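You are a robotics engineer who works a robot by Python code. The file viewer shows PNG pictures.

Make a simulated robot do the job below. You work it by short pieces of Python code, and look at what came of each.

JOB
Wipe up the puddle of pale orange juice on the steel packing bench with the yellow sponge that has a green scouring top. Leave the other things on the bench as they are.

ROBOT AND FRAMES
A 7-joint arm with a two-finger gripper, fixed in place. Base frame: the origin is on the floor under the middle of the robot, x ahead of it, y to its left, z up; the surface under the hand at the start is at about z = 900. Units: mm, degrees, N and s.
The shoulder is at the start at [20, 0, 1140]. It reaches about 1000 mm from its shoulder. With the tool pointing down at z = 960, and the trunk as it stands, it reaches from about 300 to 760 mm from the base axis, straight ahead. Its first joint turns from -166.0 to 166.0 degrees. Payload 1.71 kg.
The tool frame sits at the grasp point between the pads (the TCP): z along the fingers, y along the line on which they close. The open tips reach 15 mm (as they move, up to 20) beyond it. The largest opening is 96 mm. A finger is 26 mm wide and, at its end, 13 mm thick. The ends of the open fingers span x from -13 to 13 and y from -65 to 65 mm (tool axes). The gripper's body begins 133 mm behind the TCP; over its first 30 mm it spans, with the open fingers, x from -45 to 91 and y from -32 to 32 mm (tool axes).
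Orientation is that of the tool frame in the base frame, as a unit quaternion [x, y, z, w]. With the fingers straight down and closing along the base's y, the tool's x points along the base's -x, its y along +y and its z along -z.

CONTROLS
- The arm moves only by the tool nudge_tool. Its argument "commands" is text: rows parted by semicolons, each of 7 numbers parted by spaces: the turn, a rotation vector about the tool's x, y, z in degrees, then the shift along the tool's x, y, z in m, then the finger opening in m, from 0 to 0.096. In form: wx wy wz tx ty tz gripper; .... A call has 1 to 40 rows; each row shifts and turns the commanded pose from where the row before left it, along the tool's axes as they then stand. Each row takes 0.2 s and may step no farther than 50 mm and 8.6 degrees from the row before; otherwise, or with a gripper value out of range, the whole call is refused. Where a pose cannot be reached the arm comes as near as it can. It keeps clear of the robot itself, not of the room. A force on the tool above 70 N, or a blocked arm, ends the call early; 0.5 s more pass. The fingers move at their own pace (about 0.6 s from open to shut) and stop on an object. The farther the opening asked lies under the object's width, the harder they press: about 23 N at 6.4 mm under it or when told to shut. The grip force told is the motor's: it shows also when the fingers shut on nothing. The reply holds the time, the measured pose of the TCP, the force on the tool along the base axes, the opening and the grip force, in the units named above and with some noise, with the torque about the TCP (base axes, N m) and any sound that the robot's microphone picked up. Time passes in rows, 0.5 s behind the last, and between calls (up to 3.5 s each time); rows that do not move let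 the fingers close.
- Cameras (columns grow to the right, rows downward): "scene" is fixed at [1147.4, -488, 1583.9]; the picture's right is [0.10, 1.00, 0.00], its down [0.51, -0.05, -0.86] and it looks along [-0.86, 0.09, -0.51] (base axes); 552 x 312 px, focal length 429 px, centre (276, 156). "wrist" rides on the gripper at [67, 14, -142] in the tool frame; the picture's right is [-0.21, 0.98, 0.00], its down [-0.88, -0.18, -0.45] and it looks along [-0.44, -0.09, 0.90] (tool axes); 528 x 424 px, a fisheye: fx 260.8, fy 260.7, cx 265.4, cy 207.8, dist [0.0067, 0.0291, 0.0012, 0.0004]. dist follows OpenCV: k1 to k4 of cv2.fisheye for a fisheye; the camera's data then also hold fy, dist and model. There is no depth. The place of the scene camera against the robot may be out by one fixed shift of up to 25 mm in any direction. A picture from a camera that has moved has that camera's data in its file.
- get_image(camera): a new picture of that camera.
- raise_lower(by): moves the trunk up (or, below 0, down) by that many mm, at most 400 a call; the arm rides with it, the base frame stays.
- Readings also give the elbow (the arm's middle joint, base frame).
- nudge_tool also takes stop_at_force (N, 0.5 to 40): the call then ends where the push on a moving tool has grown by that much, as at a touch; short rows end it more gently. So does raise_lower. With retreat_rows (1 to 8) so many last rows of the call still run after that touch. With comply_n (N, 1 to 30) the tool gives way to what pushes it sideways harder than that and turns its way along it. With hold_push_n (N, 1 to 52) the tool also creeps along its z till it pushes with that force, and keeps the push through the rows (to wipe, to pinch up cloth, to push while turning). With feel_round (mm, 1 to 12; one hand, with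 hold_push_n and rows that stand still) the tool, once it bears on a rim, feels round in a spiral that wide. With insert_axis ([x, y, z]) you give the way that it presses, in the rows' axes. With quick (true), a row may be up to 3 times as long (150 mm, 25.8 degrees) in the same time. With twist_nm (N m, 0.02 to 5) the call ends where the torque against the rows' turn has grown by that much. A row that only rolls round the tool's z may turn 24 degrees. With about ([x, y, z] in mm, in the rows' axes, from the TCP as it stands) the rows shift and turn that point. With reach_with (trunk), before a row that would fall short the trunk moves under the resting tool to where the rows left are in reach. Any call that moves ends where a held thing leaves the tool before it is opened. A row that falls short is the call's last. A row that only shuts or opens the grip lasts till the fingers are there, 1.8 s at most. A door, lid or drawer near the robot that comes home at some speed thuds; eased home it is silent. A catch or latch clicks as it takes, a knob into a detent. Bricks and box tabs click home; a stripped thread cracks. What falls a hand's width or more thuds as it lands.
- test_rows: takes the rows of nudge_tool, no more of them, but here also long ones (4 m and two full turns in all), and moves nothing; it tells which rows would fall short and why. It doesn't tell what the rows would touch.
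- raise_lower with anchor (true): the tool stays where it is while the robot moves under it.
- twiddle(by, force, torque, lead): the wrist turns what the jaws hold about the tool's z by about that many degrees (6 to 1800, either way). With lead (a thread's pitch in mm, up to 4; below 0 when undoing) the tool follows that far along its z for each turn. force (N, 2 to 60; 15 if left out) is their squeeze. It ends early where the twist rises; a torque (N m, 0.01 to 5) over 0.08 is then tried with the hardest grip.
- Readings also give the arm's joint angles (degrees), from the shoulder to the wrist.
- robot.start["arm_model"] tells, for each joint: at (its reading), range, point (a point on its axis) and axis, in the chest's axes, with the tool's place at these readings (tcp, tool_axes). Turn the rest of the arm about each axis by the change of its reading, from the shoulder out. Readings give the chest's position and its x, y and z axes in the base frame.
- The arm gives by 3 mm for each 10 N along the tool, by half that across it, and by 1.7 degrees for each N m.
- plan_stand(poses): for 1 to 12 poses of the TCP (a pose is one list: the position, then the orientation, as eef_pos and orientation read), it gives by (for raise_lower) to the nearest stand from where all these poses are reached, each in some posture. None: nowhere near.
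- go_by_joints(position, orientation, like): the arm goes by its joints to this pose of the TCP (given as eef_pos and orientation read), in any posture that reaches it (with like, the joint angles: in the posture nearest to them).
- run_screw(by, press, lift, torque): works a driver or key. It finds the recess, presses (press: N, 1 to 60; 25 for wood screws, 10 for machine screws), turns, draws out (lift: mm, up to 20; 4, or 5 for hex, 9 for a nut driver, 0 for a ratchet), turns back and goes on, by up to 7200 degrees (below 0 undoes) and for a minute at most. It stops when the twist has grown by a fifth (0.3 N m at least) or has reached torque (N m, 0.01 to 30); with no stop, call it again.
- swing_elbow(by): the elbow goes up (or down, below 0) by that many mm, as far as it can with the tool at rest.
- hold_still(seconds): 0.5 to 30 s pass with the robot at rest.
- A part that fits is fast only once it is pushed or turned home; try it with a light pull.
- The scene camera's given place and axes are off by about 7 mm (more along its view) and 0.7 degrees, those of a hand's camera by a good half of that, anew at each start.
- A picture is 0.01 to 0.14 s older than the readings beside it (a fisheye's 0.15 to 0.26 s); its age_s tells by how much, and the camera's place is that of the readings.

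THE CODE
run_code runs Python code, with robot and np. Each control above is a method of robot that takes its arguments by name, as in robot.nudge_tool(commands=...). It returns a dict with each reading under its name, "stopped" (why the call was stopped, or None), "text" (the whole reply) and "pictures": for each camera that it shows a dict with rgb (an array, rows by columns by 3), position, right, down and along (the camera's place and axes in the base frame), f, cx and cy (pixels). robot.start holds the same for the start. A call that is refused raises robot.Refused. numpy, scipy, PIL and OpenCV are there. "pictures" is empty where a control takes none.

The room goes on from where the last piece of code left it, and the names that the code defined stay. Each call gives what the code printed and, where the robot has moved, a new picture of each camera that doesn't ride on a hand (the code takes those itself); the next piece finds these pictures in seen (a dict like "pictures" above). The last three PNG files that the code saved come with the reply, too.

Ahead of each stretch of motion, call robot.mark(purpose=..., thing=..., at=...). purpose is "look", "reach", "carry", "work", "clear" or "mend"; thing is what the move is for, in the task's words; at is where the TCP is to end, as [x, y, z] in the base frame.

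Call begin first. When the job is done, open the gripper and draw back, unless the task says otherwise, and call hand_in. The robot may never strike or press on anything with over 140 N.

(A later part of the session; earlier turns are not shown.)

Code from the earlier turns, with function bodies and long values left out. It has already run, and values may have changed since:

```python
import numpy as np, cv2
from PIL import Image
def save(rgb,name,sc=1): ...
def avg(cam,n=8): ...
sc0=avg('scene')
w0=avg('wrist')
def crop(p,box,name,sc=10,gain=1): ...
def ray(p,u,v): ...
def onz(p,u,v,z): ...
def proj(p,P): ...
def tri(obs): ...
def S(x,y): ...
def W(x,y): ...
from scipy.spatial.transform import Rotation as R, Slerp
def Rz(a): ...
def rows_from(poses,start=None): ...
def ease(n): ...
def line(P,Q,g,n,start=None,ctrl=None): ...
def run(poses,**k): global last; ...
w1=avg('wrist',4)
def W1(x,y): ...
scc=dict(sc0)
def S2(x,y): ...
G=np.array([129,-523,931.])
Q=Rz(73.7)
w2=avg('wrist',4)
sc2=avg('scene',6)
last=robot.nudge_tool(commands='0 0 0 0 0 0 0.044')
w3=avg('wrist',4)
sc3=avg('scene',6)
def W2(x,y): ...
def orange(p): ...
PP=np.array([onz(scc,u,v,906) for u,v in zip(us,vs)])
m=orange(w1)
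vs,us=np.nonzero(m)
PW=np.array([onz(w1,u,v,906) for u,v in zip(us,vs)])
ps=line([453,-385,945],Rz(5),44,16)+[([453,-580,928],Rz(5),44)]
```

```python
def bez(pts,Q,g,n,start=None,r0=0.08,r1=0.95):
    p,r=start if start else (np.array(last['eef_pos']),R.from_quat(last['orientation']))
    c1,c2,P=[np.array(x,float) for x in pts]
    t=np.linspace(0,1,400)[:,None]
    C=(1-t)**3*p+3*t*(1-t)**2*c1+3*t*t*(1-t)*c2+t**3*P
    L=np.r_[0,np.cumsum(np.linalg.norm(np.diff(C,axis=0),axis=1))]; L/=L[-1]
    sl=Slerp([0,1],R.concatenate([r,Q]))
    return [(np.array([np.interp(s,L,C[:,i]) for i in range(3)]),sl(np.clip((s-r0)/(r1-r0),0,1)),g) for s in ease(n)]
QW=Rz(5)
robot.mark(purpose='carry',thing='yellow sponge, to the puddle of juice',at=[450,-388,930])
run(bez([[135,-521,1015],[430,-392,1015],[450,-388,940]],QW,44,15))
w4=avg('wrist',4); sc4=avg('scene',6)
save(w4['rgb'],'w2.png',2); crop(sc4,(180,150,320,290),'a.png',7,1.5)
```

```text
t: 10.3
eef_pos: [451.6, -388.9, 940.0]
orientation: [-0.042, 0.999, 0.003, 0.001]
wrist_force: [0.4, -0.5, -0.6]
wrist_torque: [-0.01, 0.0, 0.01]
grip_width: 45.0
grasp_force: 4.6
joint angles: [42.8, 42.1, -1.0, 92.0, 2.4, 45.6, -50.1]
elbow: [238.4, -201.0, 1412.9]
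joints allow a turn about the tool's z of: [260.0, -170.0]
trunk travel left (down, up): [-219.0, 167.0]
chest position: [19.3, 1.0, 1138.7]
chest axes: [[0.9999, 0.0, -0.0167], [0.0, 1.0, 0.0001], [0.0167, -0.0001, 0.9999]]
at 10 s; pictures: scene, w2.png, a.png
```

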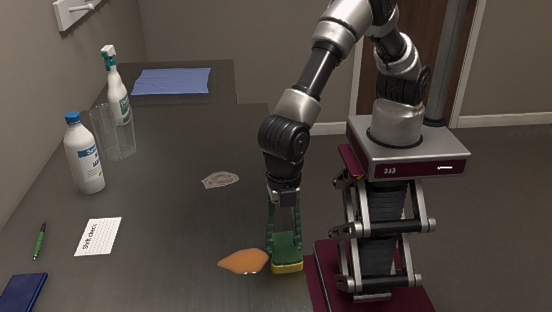

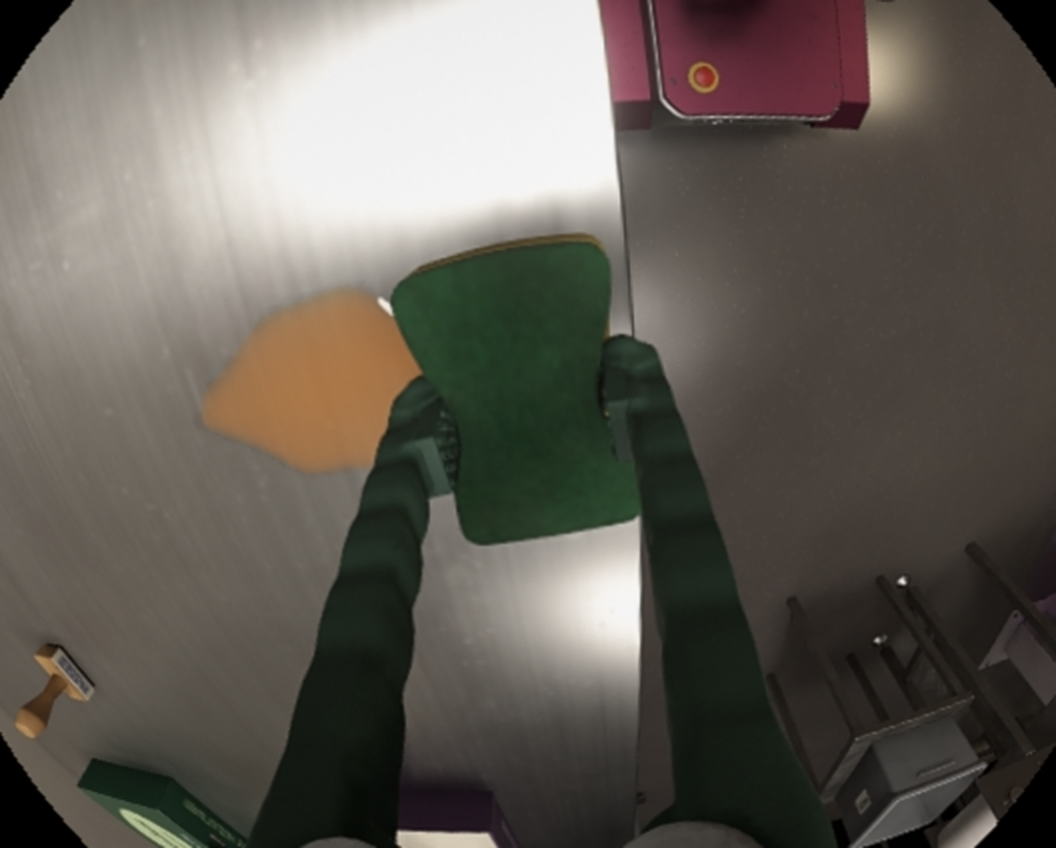

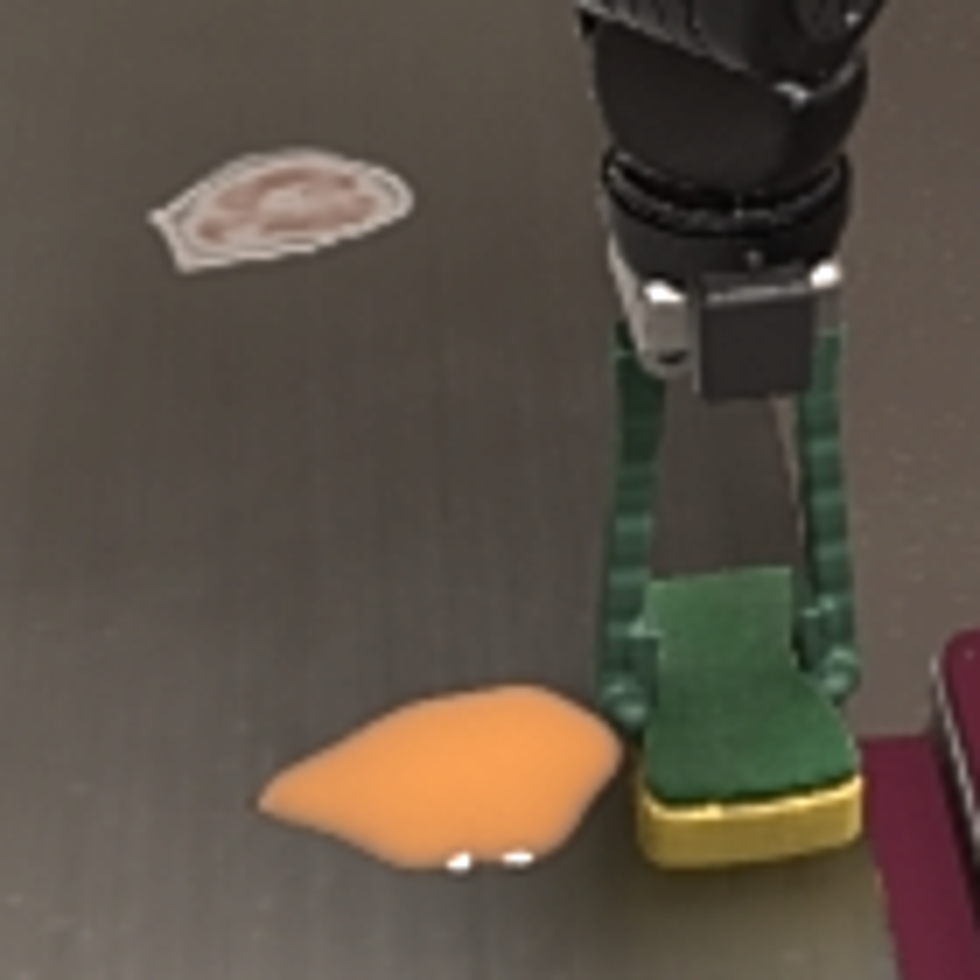

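```python
m=orange(w4); m[:135]=0; m[:,215:]=0; m[250:]=0
vs,us=np.nonzero(m); PW=np.array([onz(w4,u,v,906) for u,v in zip(us[::3],vs[::3])]); print(PW.min(0),PW.max(0))
print(tri([(w4,202/2-.5,420/2-.5),W1(128,525),W2(77,603),(w0,657/2-.5,661/2-.5)]))
robot.mark(purpose='work',thing='puddle of pale orange juice',at=[451,-389,928])
last=robot.nudge_tool(commands='; '.join(['0 0 0 0 0 0.003 0.044']*2+['0 0 0 0 0 0.002 0.044']*3),stop_at_force=4); print(last['text'])
w5=avg('wrist',4); sc5=avg('scene',6)
save(w5['rgb'],'w2.png',2); crop(sc5,(200,210,320,290),'a.png',9,1.5)
```

```text
[ 414.1 -530.2  906. ] [ 486.1 -428.6  906. ]
(array([ 455.1, -531.1,  907.9]), [0.9, 2.1, 2.0, 2.4])
t: 11.7
eef_pos: [451.8, -387.8, 929.6]
orientation: [-0.042, 0.999, 0.004, 0.0]
wrist_force: [0.0, 0.5, 2.8]
wrist_torque: [-0.01, -0.01, -0.01]
grip_width: 45.0
grasp_force: 5.6
joint angles: [42.9, 43.1, -0.9, 92.3, 2.4, 44.2, -50.2]
elbow: [240.6, -207.8, 1408.2]
joints allow a turn about the tool's z of: [260.0, -170.0]
trunk travel left (down, up): [-219.0, 167.0]
chest position: [19.1, 1.1, 1138.7]
chest axes: [[0.9999, 0.0, -0.0165], [0.0, 1.0, 0.0], [0.0165, 0.0, 0.9999]]
at 12 s; pictures: scene, w2.png, a.png
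```

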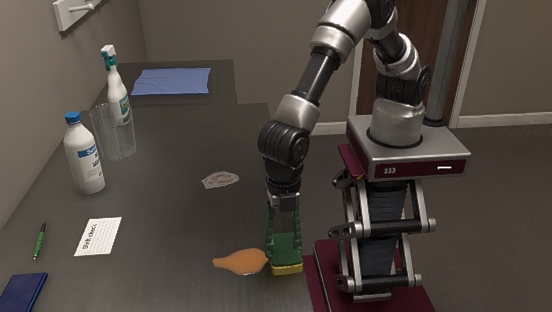

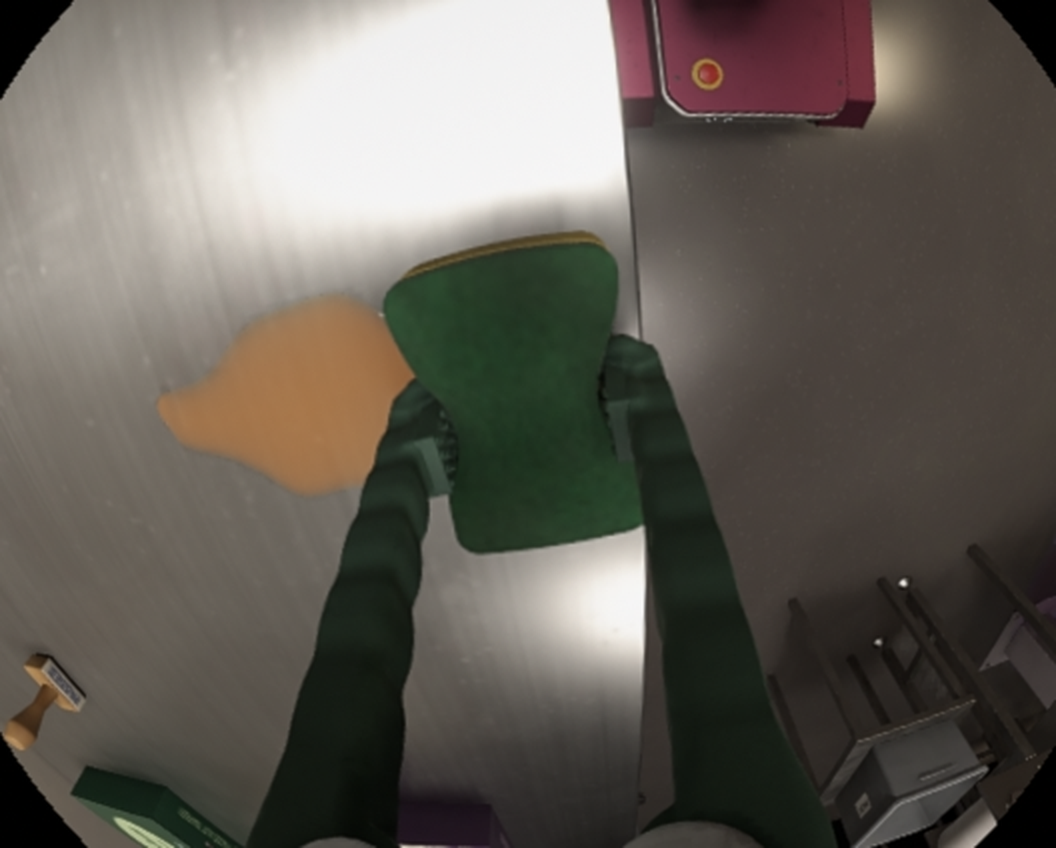

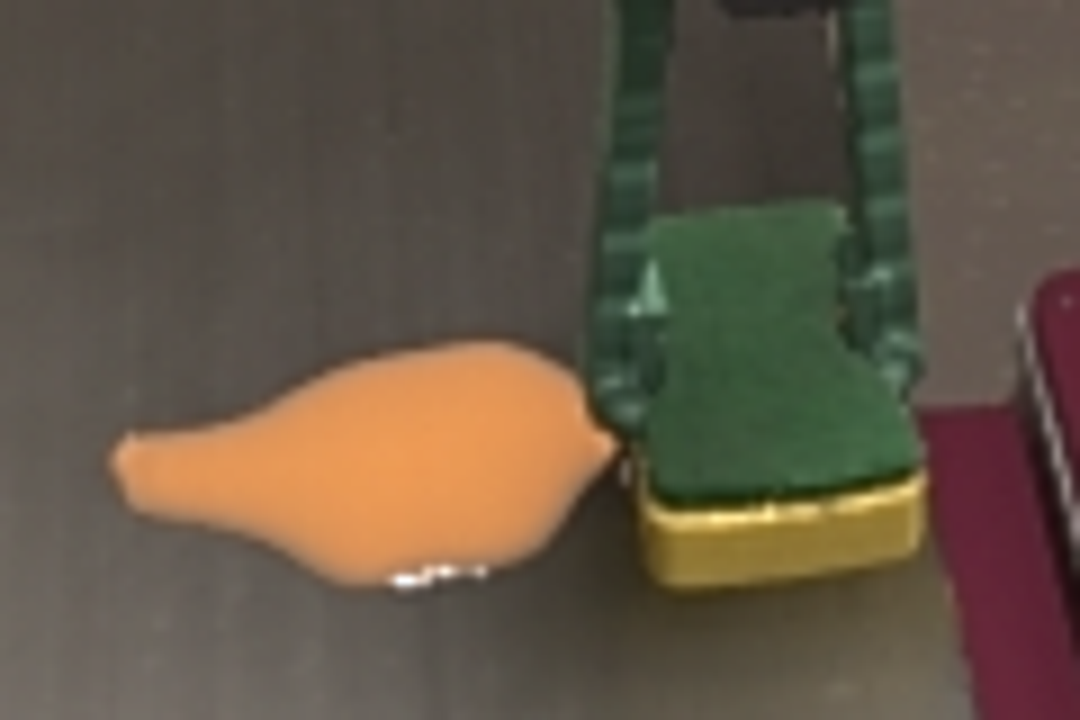

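```python
def wipe(pts,push=4,g=44):
    global last
    p=np.array(last['eef_pos'])[:2]; r=R.from_quat(last['orientation']); out=[]
    for q in pts:
        q=np.array(q,float); t=r.inv().apply([*(q-p),0])/1000; p=q
        out.append('0 0 0 %.5f %.5f 0 %.4f'%(t[0],t[1],g/1000))
    last=robot.nudge_tool(commands='; '.join(out),hold_push_n=push); print(last['text'])
robot.mark(purpose='work',thing='puddle of pale orange juice',at=[451,-555,929])
wipe(np.linspace([451,-388],[451,-555],29)[1:])
w6=avg('wrist',4); sc6=avg('scene',6)
save(w6['rgb'],'w2.png',2); crop(sc6,(160,210,320,300),'a.png',7,1.5)
```

```text
t: 17.7
eef_pos: [451.7, -553.7, 927.6]
orientation: [-0.042, 0.999, 0.005, 0.001]
wrist_force: [0.9, 1.6, 4.2]
wrist_torque: [0.07, 0.05, 0.02]
grip_width: 45.0
grasp_force: 5.0
joint angles: [53.4, 61.0, -0.4, 54.3, 1.8, 64.5, -59.3]
elbow: [239.1, -298.3, 1301.9]
joints allow a turn about the tool's z of: [250.0, -130.0]
trunk travel left (down, up): [-219.0, 167.0]
chest position: [19.0, 1.3, 1138.7]
chest axes: [[0.9999, 0.0, -0.0164], [0.0, 1.0, -0.0003], [0.0164, 0.0003, 0.9999]]
at 18 s; pictures: scene, w2.png, a.png
```

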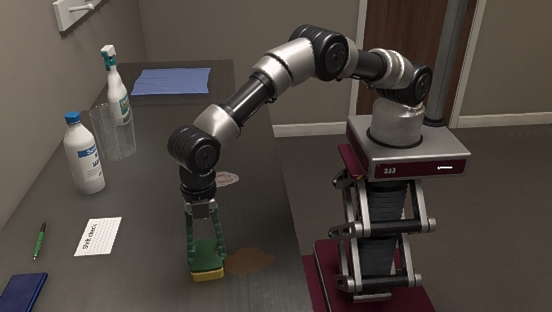

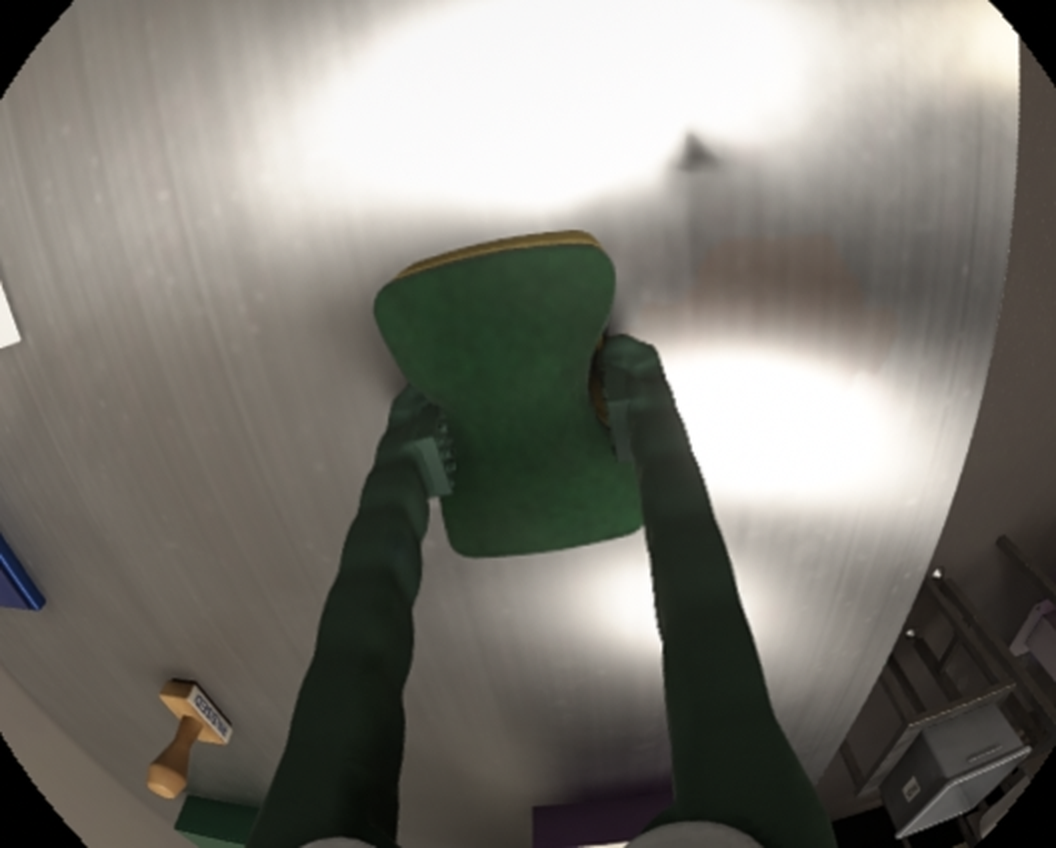

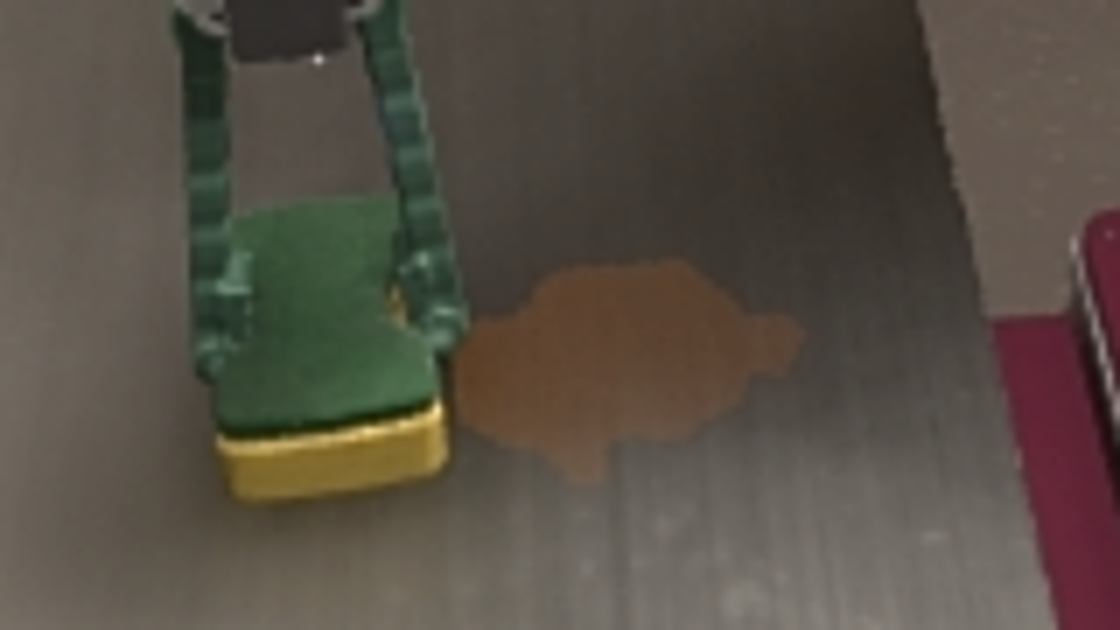

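```python
for q in [(560,265),(680,260),(803,330),(785,378),(690,435),(590,483),(470,430)]:
    print(onz(scc,160+q[0]/7-.5,210+q[1]/7-.5,907))
robot.mark(purpose='work',thing='film of pale orange juice',at=[454,-384,928])
ys=np.linspace(-554,-384,29)[1:]
wipe([(452+min(1,i/4)*3,y) for i,y in enumerate(ys)])
w7=avg('wrist',4); sc7=avg('scene',6)
save(w7['rgb'],'w2.png',2); crop(sc7,(160,210,320,300),'a.png',7,1.5)
```

```text
[ 408.3 -479.1  907. ]
[ 409.8 -440.1  907. ]
[ 445.8 -403.2  907. ]
[ 466.1 -410.8  907. ]
[ 487.1 -441.7  907. ]
[ 503.4 -472.7  907. ]
[ 478.4 -508.3  907. ]
t: 23.7
eef_pos: [454.0, -386.9, 927.7]
orientation: [-0.045, 0.999, 0.002, 0.002]
wrist_force: [-0.2, -1.8, 4.2]
wrist_torque: [-0.02, 0.03, -0.01]
grip_width: 45.0
grasp_force: 5.3
joint angles: [42.8, 43.2, -0.6, 92.4, 1.9, 43.7, -49.5]
elbow: [245.4, -205.2, 1406.0]
joints allow a turn about the tool's z of: [260.0, -170.0]
trunk travel left (down, up): [-219.0, 167.0]
chest position: [19.0, 1.2, 1138.7]
chest axes: [[0.9999, 0.0, -0.0164], [0.0, 1.0, -0.0001], [0.0164, 0.0001, 0.9999]]
at 24 s; pictures: scene, w2.png, a.png
```

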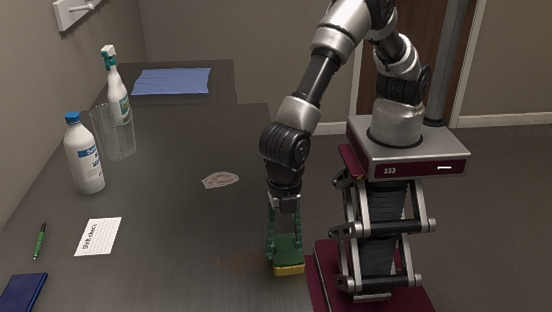

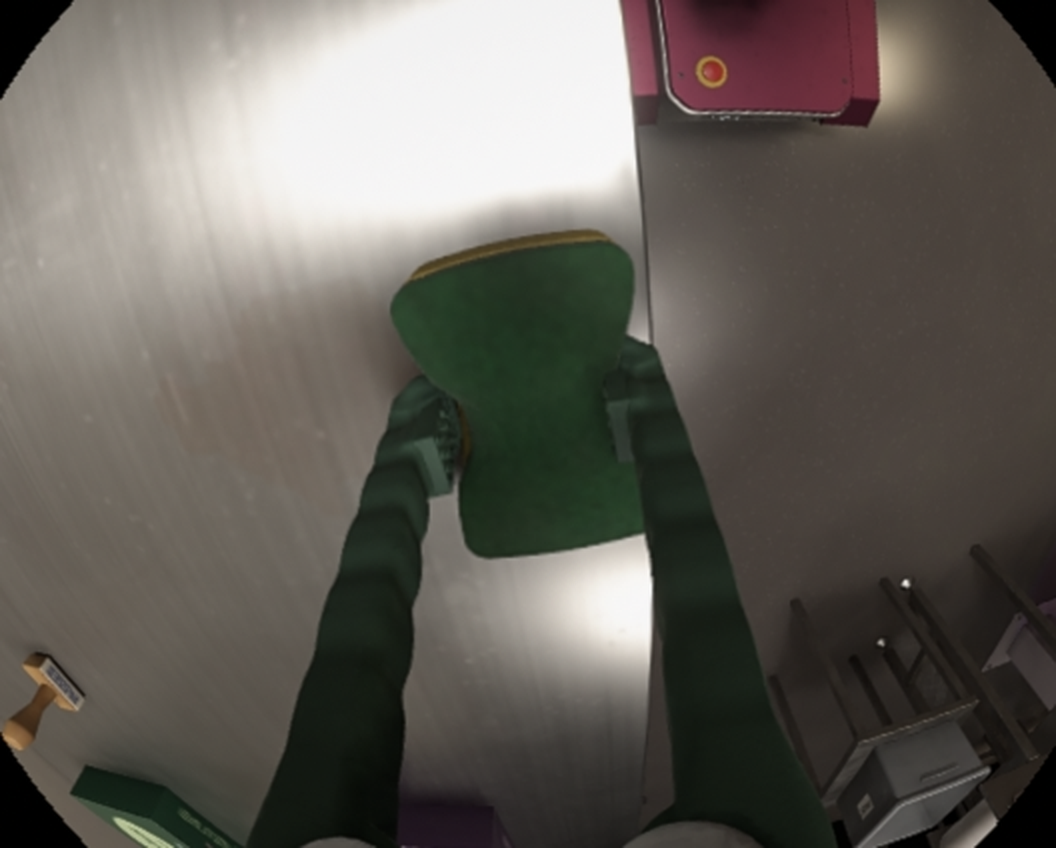

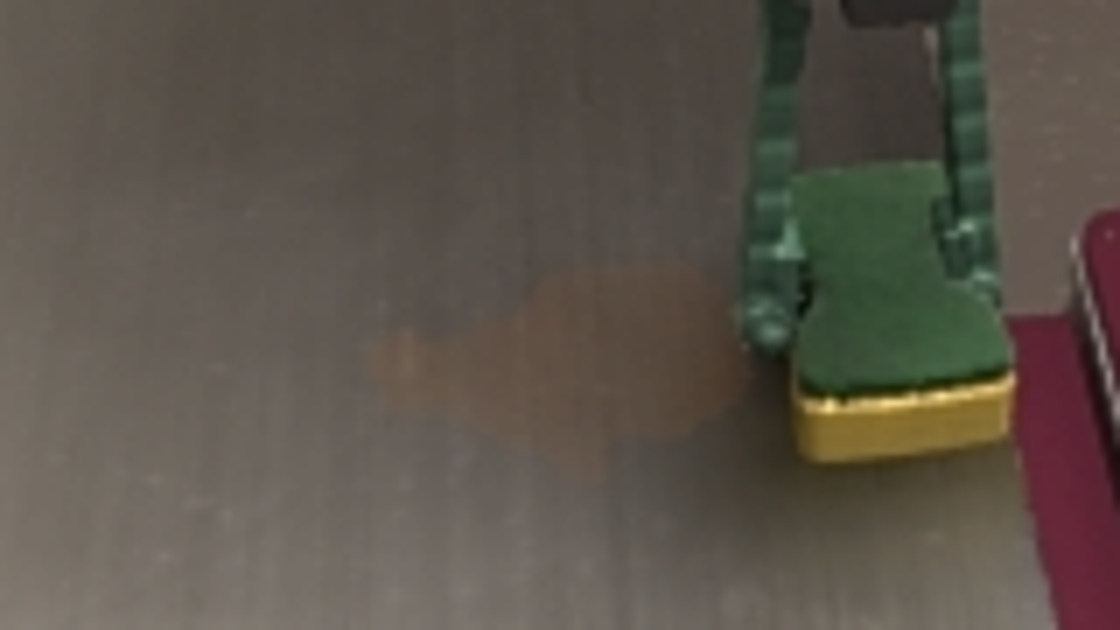

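```python
def chroma(p,name,box=(160,210,320,300),sc=7):
    x0,y0,x1,y1=box
    a=cv2.GaussianBlur(p['rgb'].astype(np.float32),(0,0),0.8); c=(a[...,0]-a[...,1])
    Image.fromarray(np.clip((c[y0:y1,x0:x1])*20,0,255).astype(np.uint8)).resize(((x1-x0)*sc,(y1-y0)*sc),Image.BICUBIC).save(name)
def level(p):
    a=p['rgb'].astype(float); return a[253:268,240:255].mean((0,1)), a[236:244,235:250].mean((0,1))
robot.mark(purpose='work',thing='film of pale orange juice',at=[455,-580,928])
wipe(np.linspace(last['eef_pos'][:2],[455,-582],30)[1:])
w8=avg('wrist',4); sc8=avg('scene',10)
for p in (sc0,sc6,sc7,sc8): print(level(p))
save(w8['rgb'],'w2.png',2); crop(sc8,(160,210,320,300),'a.png',7,1.5); chroma(sc8,'ch.png')
```

```text
t: 29.9
eef_pos: [453.0, -580.9, 927.5]
orientation: [-0.042, 0.999, 0.004, 0.002]
wrist_force: [0.0, 1.5, 3.8]
wrist_torque: [0.05, 0.02, -0.01]
grip_width: 45.0
grasp_force: 4.7
joint angles: [54.8, 66.1, 0.0, 43.3, 1.3, 70.5, -60.2]
elbow: [241.3, -308.6, 1269.9]
joints allow a turn about the tool's z of: [240.0, -120.0]
trunk travel left (down, up): [-219.0, 167.0]
chest position: [19.1, 1.1, 1138.7]
chest axes: [[0.9999, 0.0, -0.0164], [0.0, 1.0, -0.0001], [0.0164, 0.0001, 0.9999]]
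(array([162.3, 105.7,  57.5]), array([55.3, 51.5, 47.2]))
(array([63.1, 46.7, 34.3]), array([44.2, 40.2, 35.9]))
(array([60.1, 50.4, 42.8]), array([55.2, 51. , 46.8]))
(array([51.7, 45.2, 39.7]), array([42.9, 38.9, 34.4]))
at 30 s; pictures: scene, w2.png, a.png, ch.png
```

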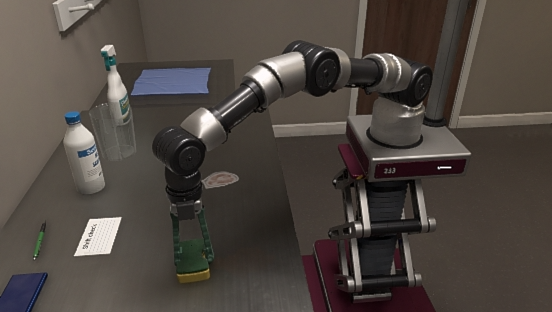

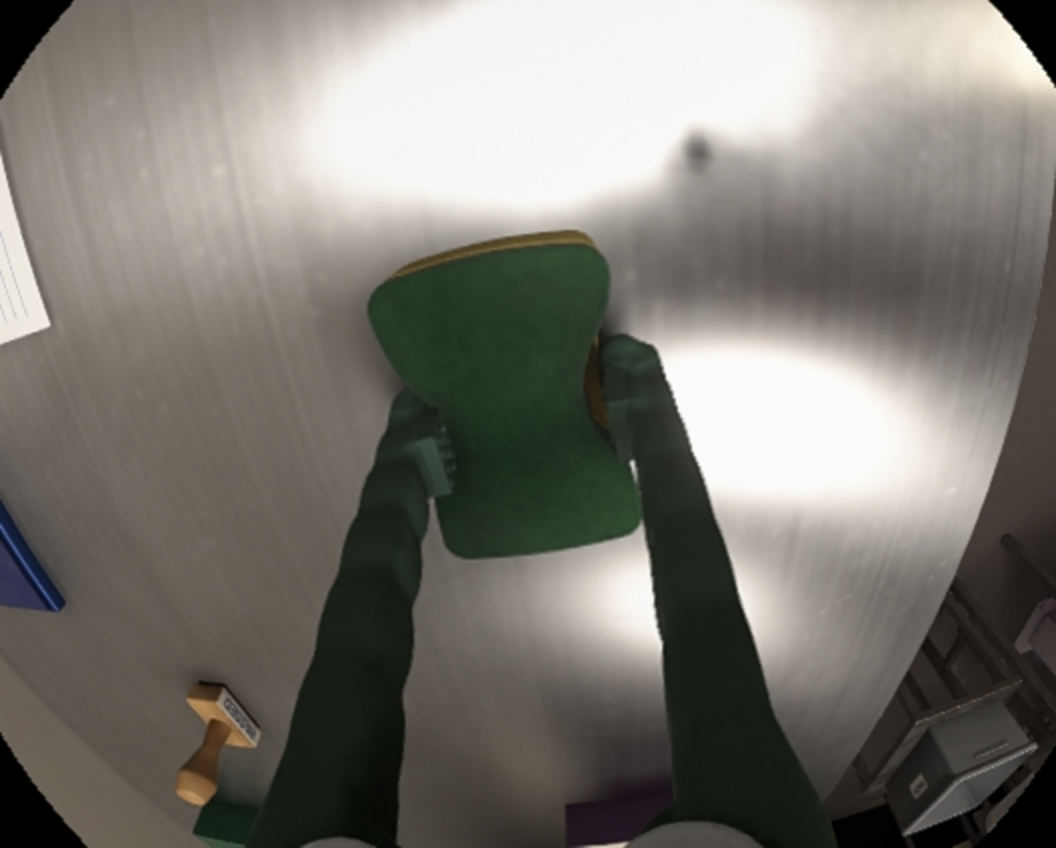

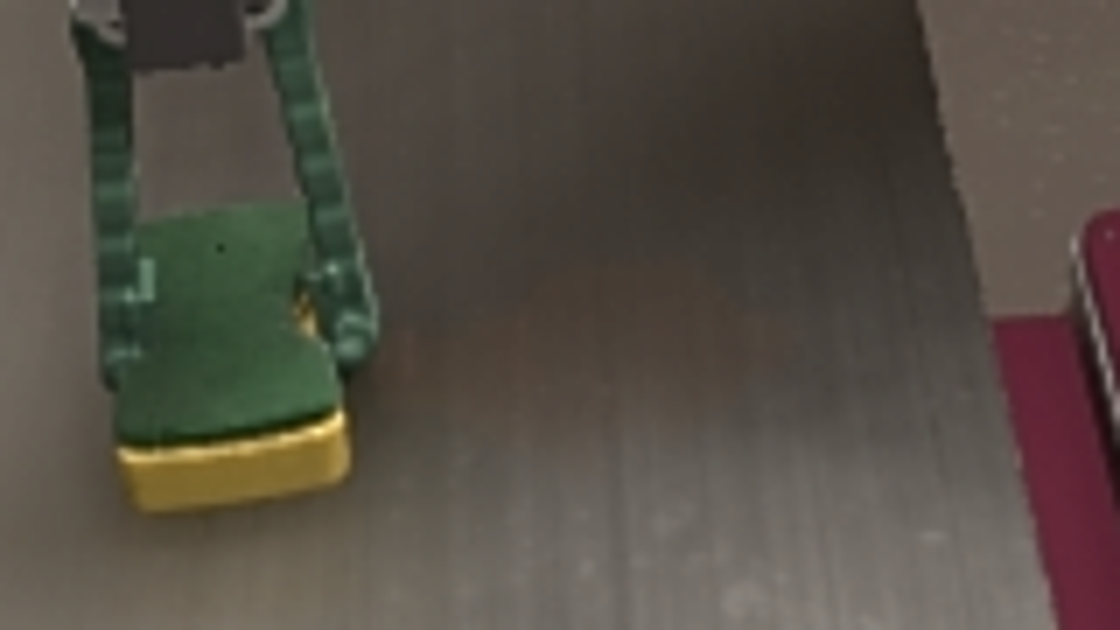

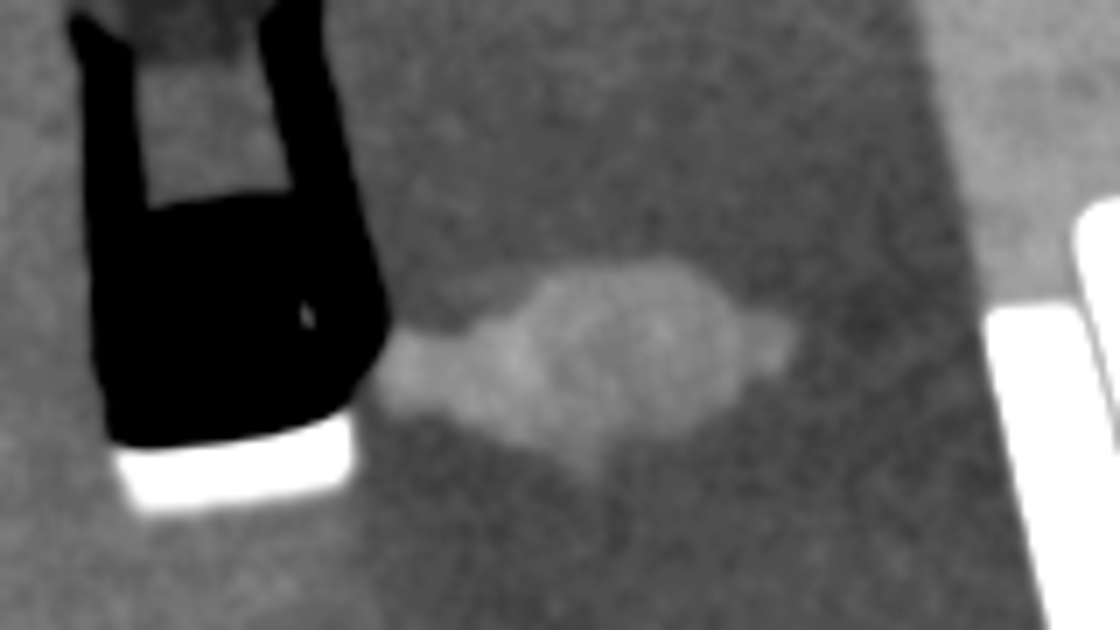

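```python
robot.mark(purpose='work',thing='last trace of pale orange juice',at=[453,-578,928])
e=ease(20)
pts=[(453+3*np.sin(np.pi*s),-581+195*s) for s in e]+[(453,-386-192*s) for s in e]
wipe(pts)
w9=avg('wrist',4); sc9=avg('scene',12)
print(level(sc9))
save(w9['rgb'],'w2.png',2); crop(sc9,(160,210,320,300),'a.png',7,1.5); chroma(sc9,'ch.png')
```

```text
t: 38.4
eef_pos: [452.7, -577.3, 927.9]
orientation: [-0.042, 0.999, 0.003, 0.002]
wrist_force: [0.1, 2.3, 3.5]
wrist_torque: [0.01, -0.01, 0.03]
grip_width: 45.0
grasp_force: 5.3
joint angles: [54.7, 65.3, 0.4, 44.9, 1.0, 69.6, -59.8]
elbow: [240.3, -310.5, 1273.5]
joints allow a turn about the tool's z of: [240.0, -120.0]
trunk travel left (down, up): [-219.0, 167.0]
chest position: [19.1, 1.4, 1138.7]
chest axes: [[0.9999, 0.0, -0.0165], [0.0, 1.0, -0.0003], [0.0165, 0.0003, 0.9999]]
(array([50.1, 45. , 40.4]), array([43.3, 39.2, 34.8]))
at 38 s; pictures: scene, w2.png, a.png, ch.png
```

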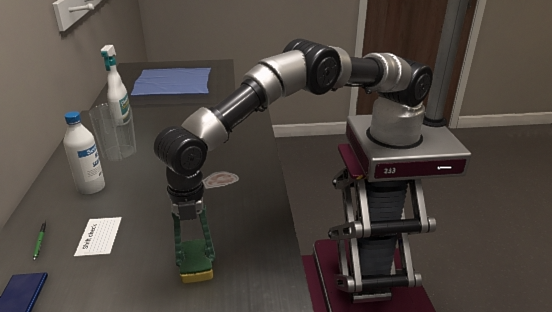

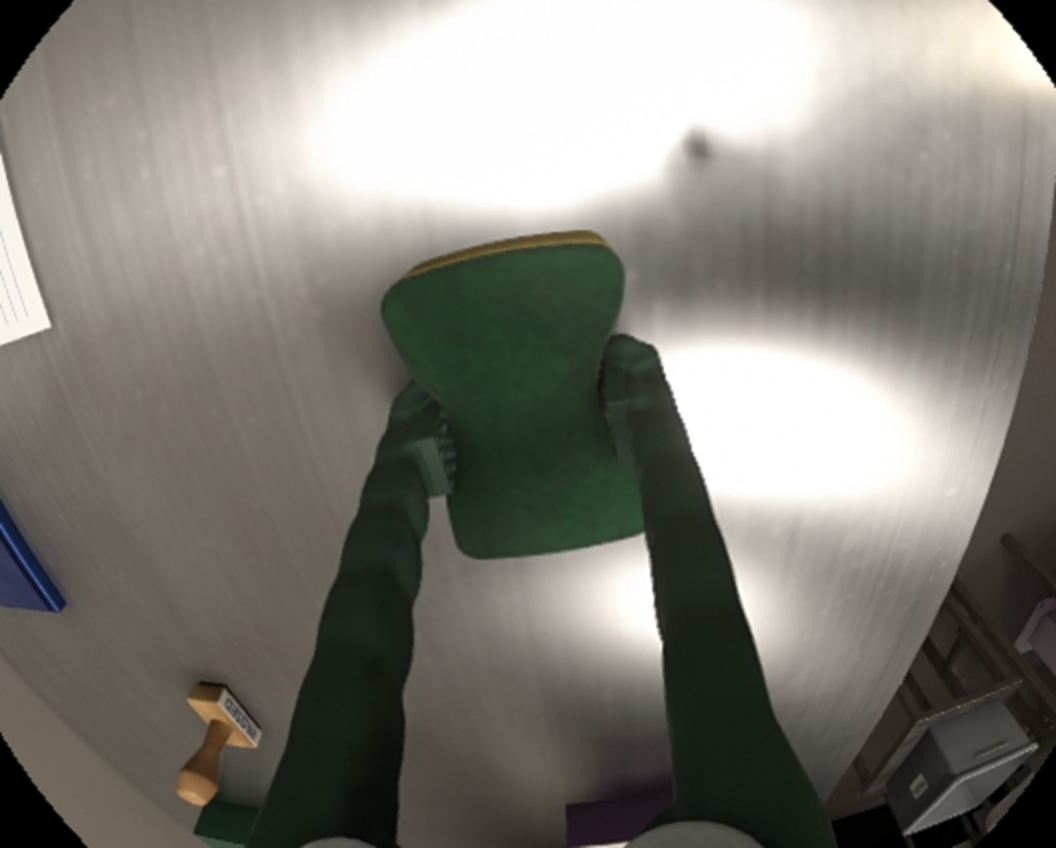

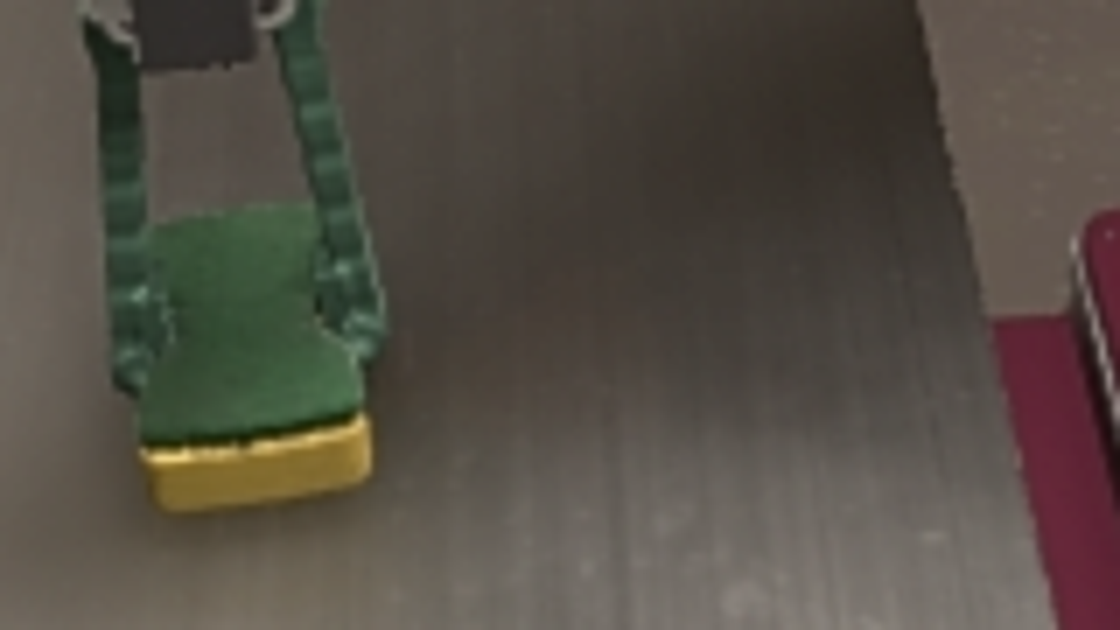

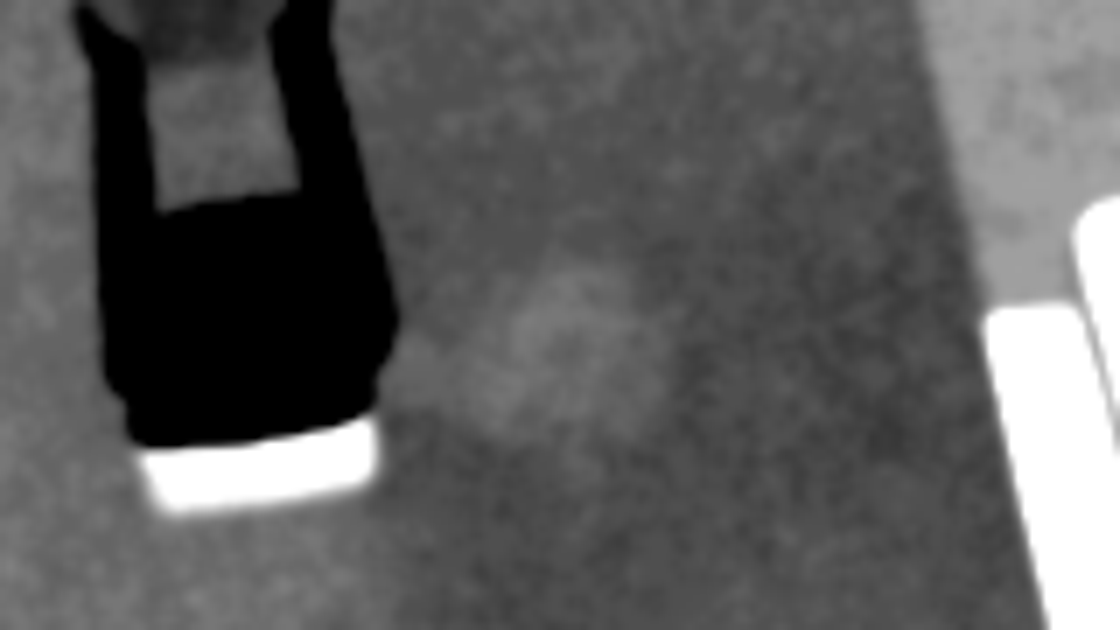

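```python
robot.mark(purpose='work',thing='last trace of pale orange juice',at=[454,-420,928])
wipe(np.linspace(last['eef_pos'][:2],[454,-420],31)[1:])
w10=avg('wrist',4); sc10=avg('scene',12)
print(level(sc10))
save(w10['rgb'],'w2.png',2); crop(sc10,(160,210,320,300),'a.png',7,1.5); chroma(sc10,'ch.png')
```

```text
t: 44.7
eef_pos: [454.3, -423.0, 928.3]
orientation: [-0.042, 0.999, 0.002, 0.002]
wrist_force: [-0.5, -2.4, 4.3]
wrist_torque: [-0.07, -0.01, -0.04]
grip_width: 45.0
grasp_force: 5.4
joint angles: [45.8, 46.2, 0.2, 86.0, 1.0, 47.1, -51.2]
elbow: [241.5, -229.8, 1389.2]
joints allow a turn about the tool's z of: [260.0, -160.0]
trunk travel left (down, up): [-219.0, 167.0]
chest position: [19.0, 1.2, 1138.7]
chest axes: [[0.9999, 0.0, -0.0164], [0.0, 1.0, -0.0001], [0.0164, 0.0001, 0.9999]]
(array([42.9, 42.2, 35.6]), array([53.3, 50. , 45.4]))
at 45 s; pictures: scene, w2.png, a.png, ch.png
```

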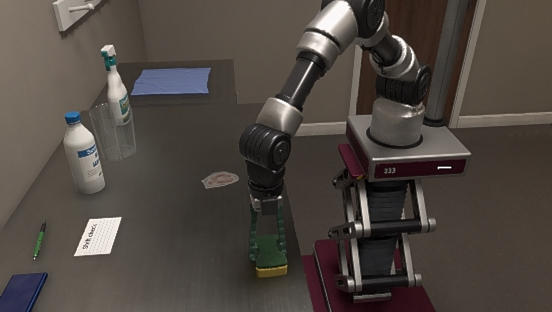

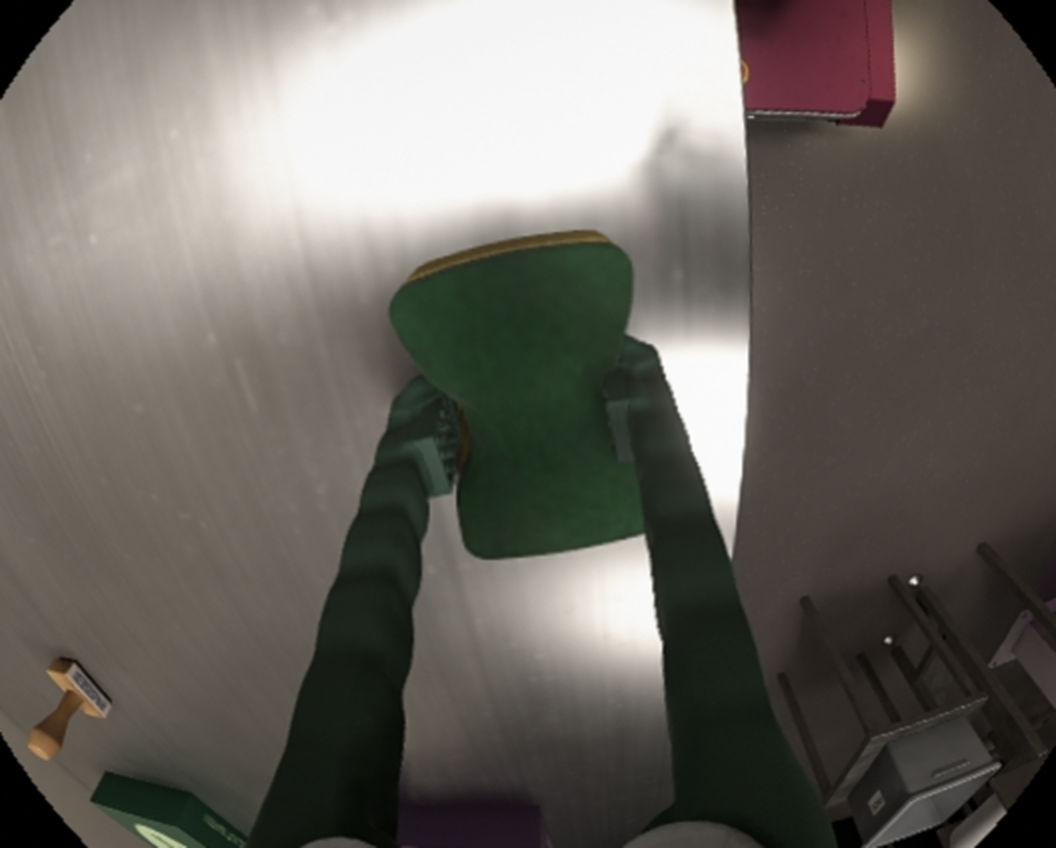

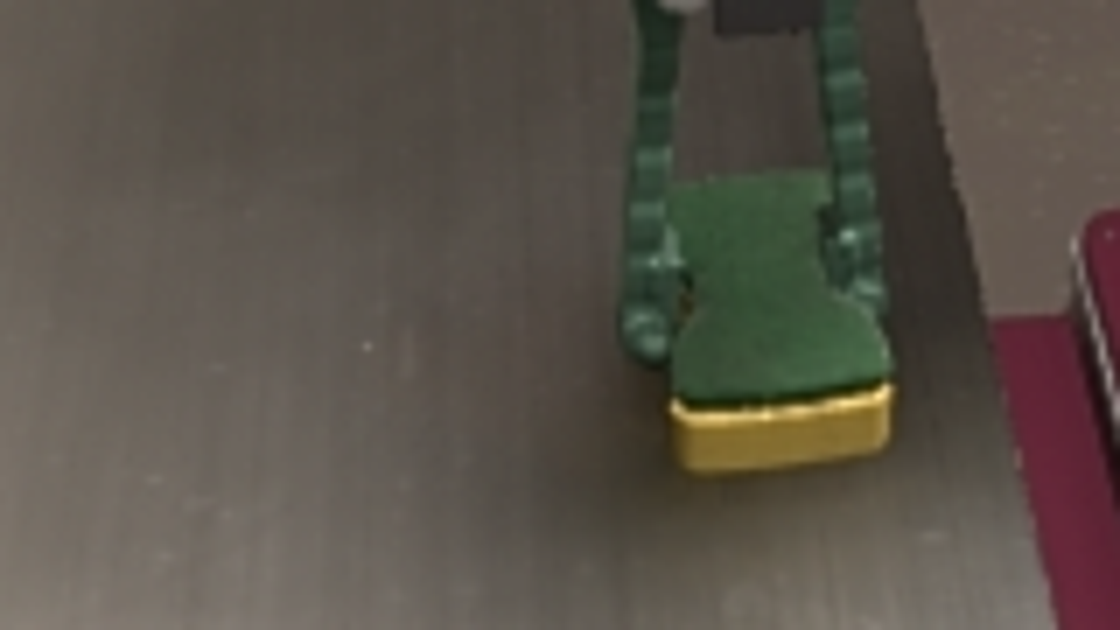

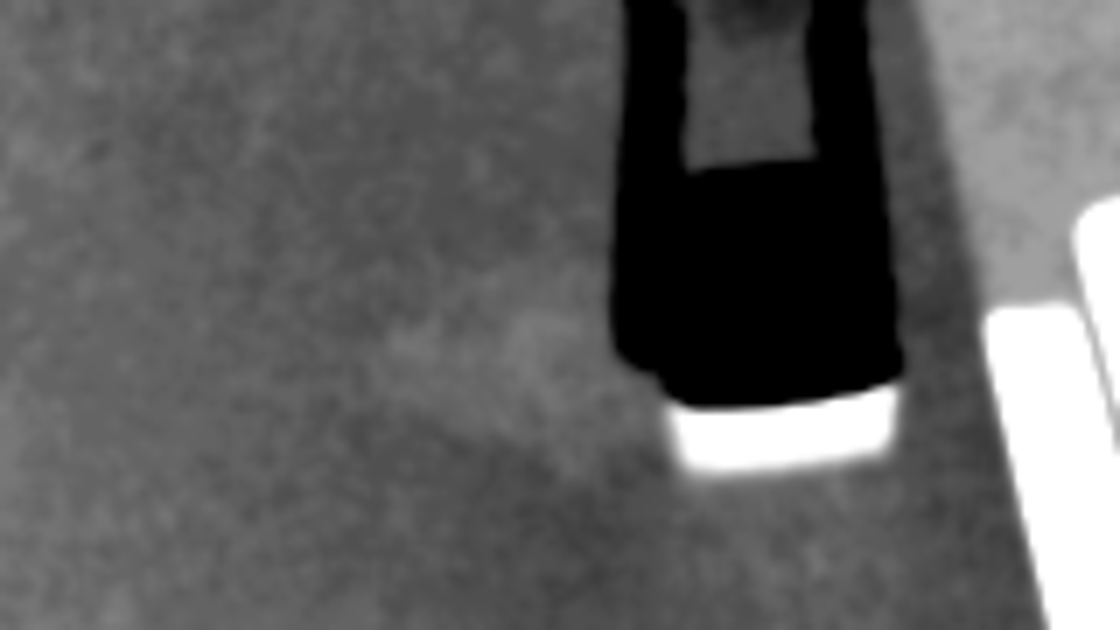

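```python
def avgf(cam,n): return np.mean([robot.get_image(camera=cam)['pictures'][cam]['rgb'].astype(float) for i in range(n)],0)
A=avgf('scene',40)
np.set_printoptions(precision=1,suppress=True,linewidth=200)
for nm,a in (('6',sc6['rgb']),('7',sc7['rgb']),('8',sc8['rgb']),('9',sc9['rgb']),('10',A)):
    a=a.astype(float); c=a[...,0]-a[...,1]
    print(nm,np.array([c[258:266,u:u+4].mean()-0.5*(c[238:245,u:u+4].mean()+c[281:287,u:u+4].mean()) for u in range(202,280,4)]))
B=avgf('wrist',20); c=cv2.GaussianBlur(((B[...,0]-B[...,2])/(B.mean(2)+5)).astype(np.float32),(0,0),1)
Image.fromarray(np.clip(c*1500,0,255).astype(np.uint8)).resize((1056,848)).save('wch.png')
print(robot.get_image(camera='scene')['text'])
```

```text
6 [-11.  -12.4 -13.7 -14.7 -14.2  -0.7  13.9  14.1  13.8  13.3  12.8  12.7  11.9  11.7  11.5  11.2   8.1   6.4   0.5  -0.2]
7 [-0.2  0.1  1.6  6.2  6.   5.2  6.1  6.6  6.7  6.6  5.6  5.5  5.6  6.3  6.2  6.6  4.3  5.  -4.  -6.6]
8 [-13.4  -9.2  -6.3   2.7   3.4   3.1   3.2   4.    3.8   2.6   2.4   2.5   2.6   2.6   2.4   2.7   1.7   1.4  -0.3  -0.2]
9 [-14.8 -14.7 -10.2  -0.9   1.    0.7   1.3   1.6   1.8   1.    1.2   1.    0.9   0.2  -0.5  -0.1   0.2   0.   -0.4  -0.6]
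10 [ -0.1  -0.    0.2   0.7   1.    1.1   1.1   1.5   1.8   1.2   1.3   1.3   1.3  -2.6  -6.7  -7.2  -8.7 -11.6 -14.7 -14.8]
taken
at 45 s; pictures: wch.png
```

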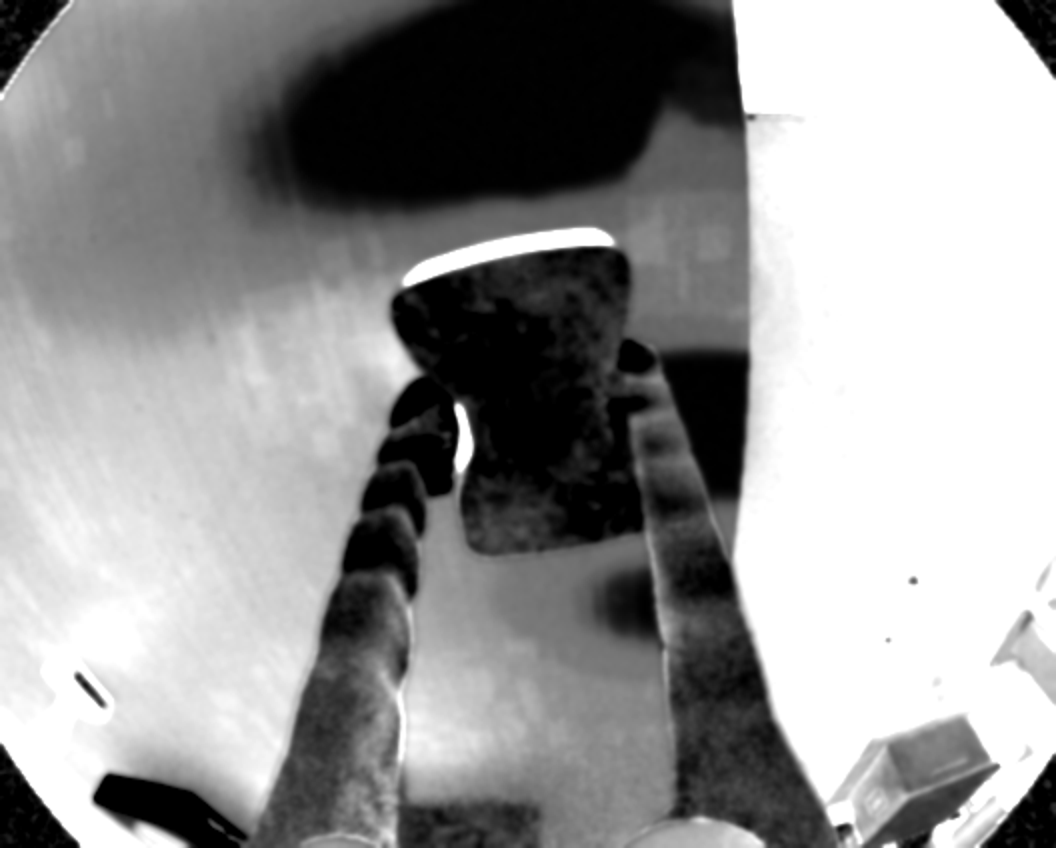

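```python
robot.mark(purpose='carry',thing='yellow sponge, back to its place',at=[129,-523,930])
run(bez([[445,-425,1010],[130,-523,1020],[129,-523,931]],Rz(73.7),44,17,r0=0.1,r1=0.88))
w11=avg('wrist',4); sc11=avg('scene',16)
a=avgf('scene',20); c=a[...,0]-a[...,1]
print(np.array([c[258:266,u:u+4].mean()-0.5*(c[238:245,u:u+4].mean()+c[281:287,u:u+4].mean()) for u in range(202,280,4)]))
save(w11['rgb'],'w2.png',2); crop(sc11,(160,150,320,300),'a.png',7,1.5); chroma(sc11,'ch.png',(160,150,320,300))
```

```text
t: 48.6
eef_pos: [129.3, -522.5, 931.3]
orientation: [-0.599, 0.801, 0.0, -0.001]
wrist_force: [0.3, 0.6, 2.6]
wrist_torque: [0.01, -0.02, -0.01]
grip_width: 45.0
grasp_force: 4.7
joint angles: [91.5, 40.5, 16.1, 101.1, -14.8, 40.4, -141.4]
elbow: [24.0, -290.6, 1422.4]
joints allow a turn about the tool's z of: [360.0, -70.0]
trunk travel left (down, up): [-219.0, 167.0]
chest position: [19.0, 1.1, 1138.7]
chest axes: [[0.9999, 0.0, -0.0164], [0.0, 1.0, -0.0001], [0.0164, 0.0001, 0.9999]]
[ 0.1 -0.   0.2  0.7  0.9  0.8  1.1  1.3  1.8  1.1  1.3  1.2  0.8  0.3 -0.4  0.2 -0.   0.  -0.2 -0.3]
at 49 s; pictures: scene, w2.png, a.png, ch.png
```

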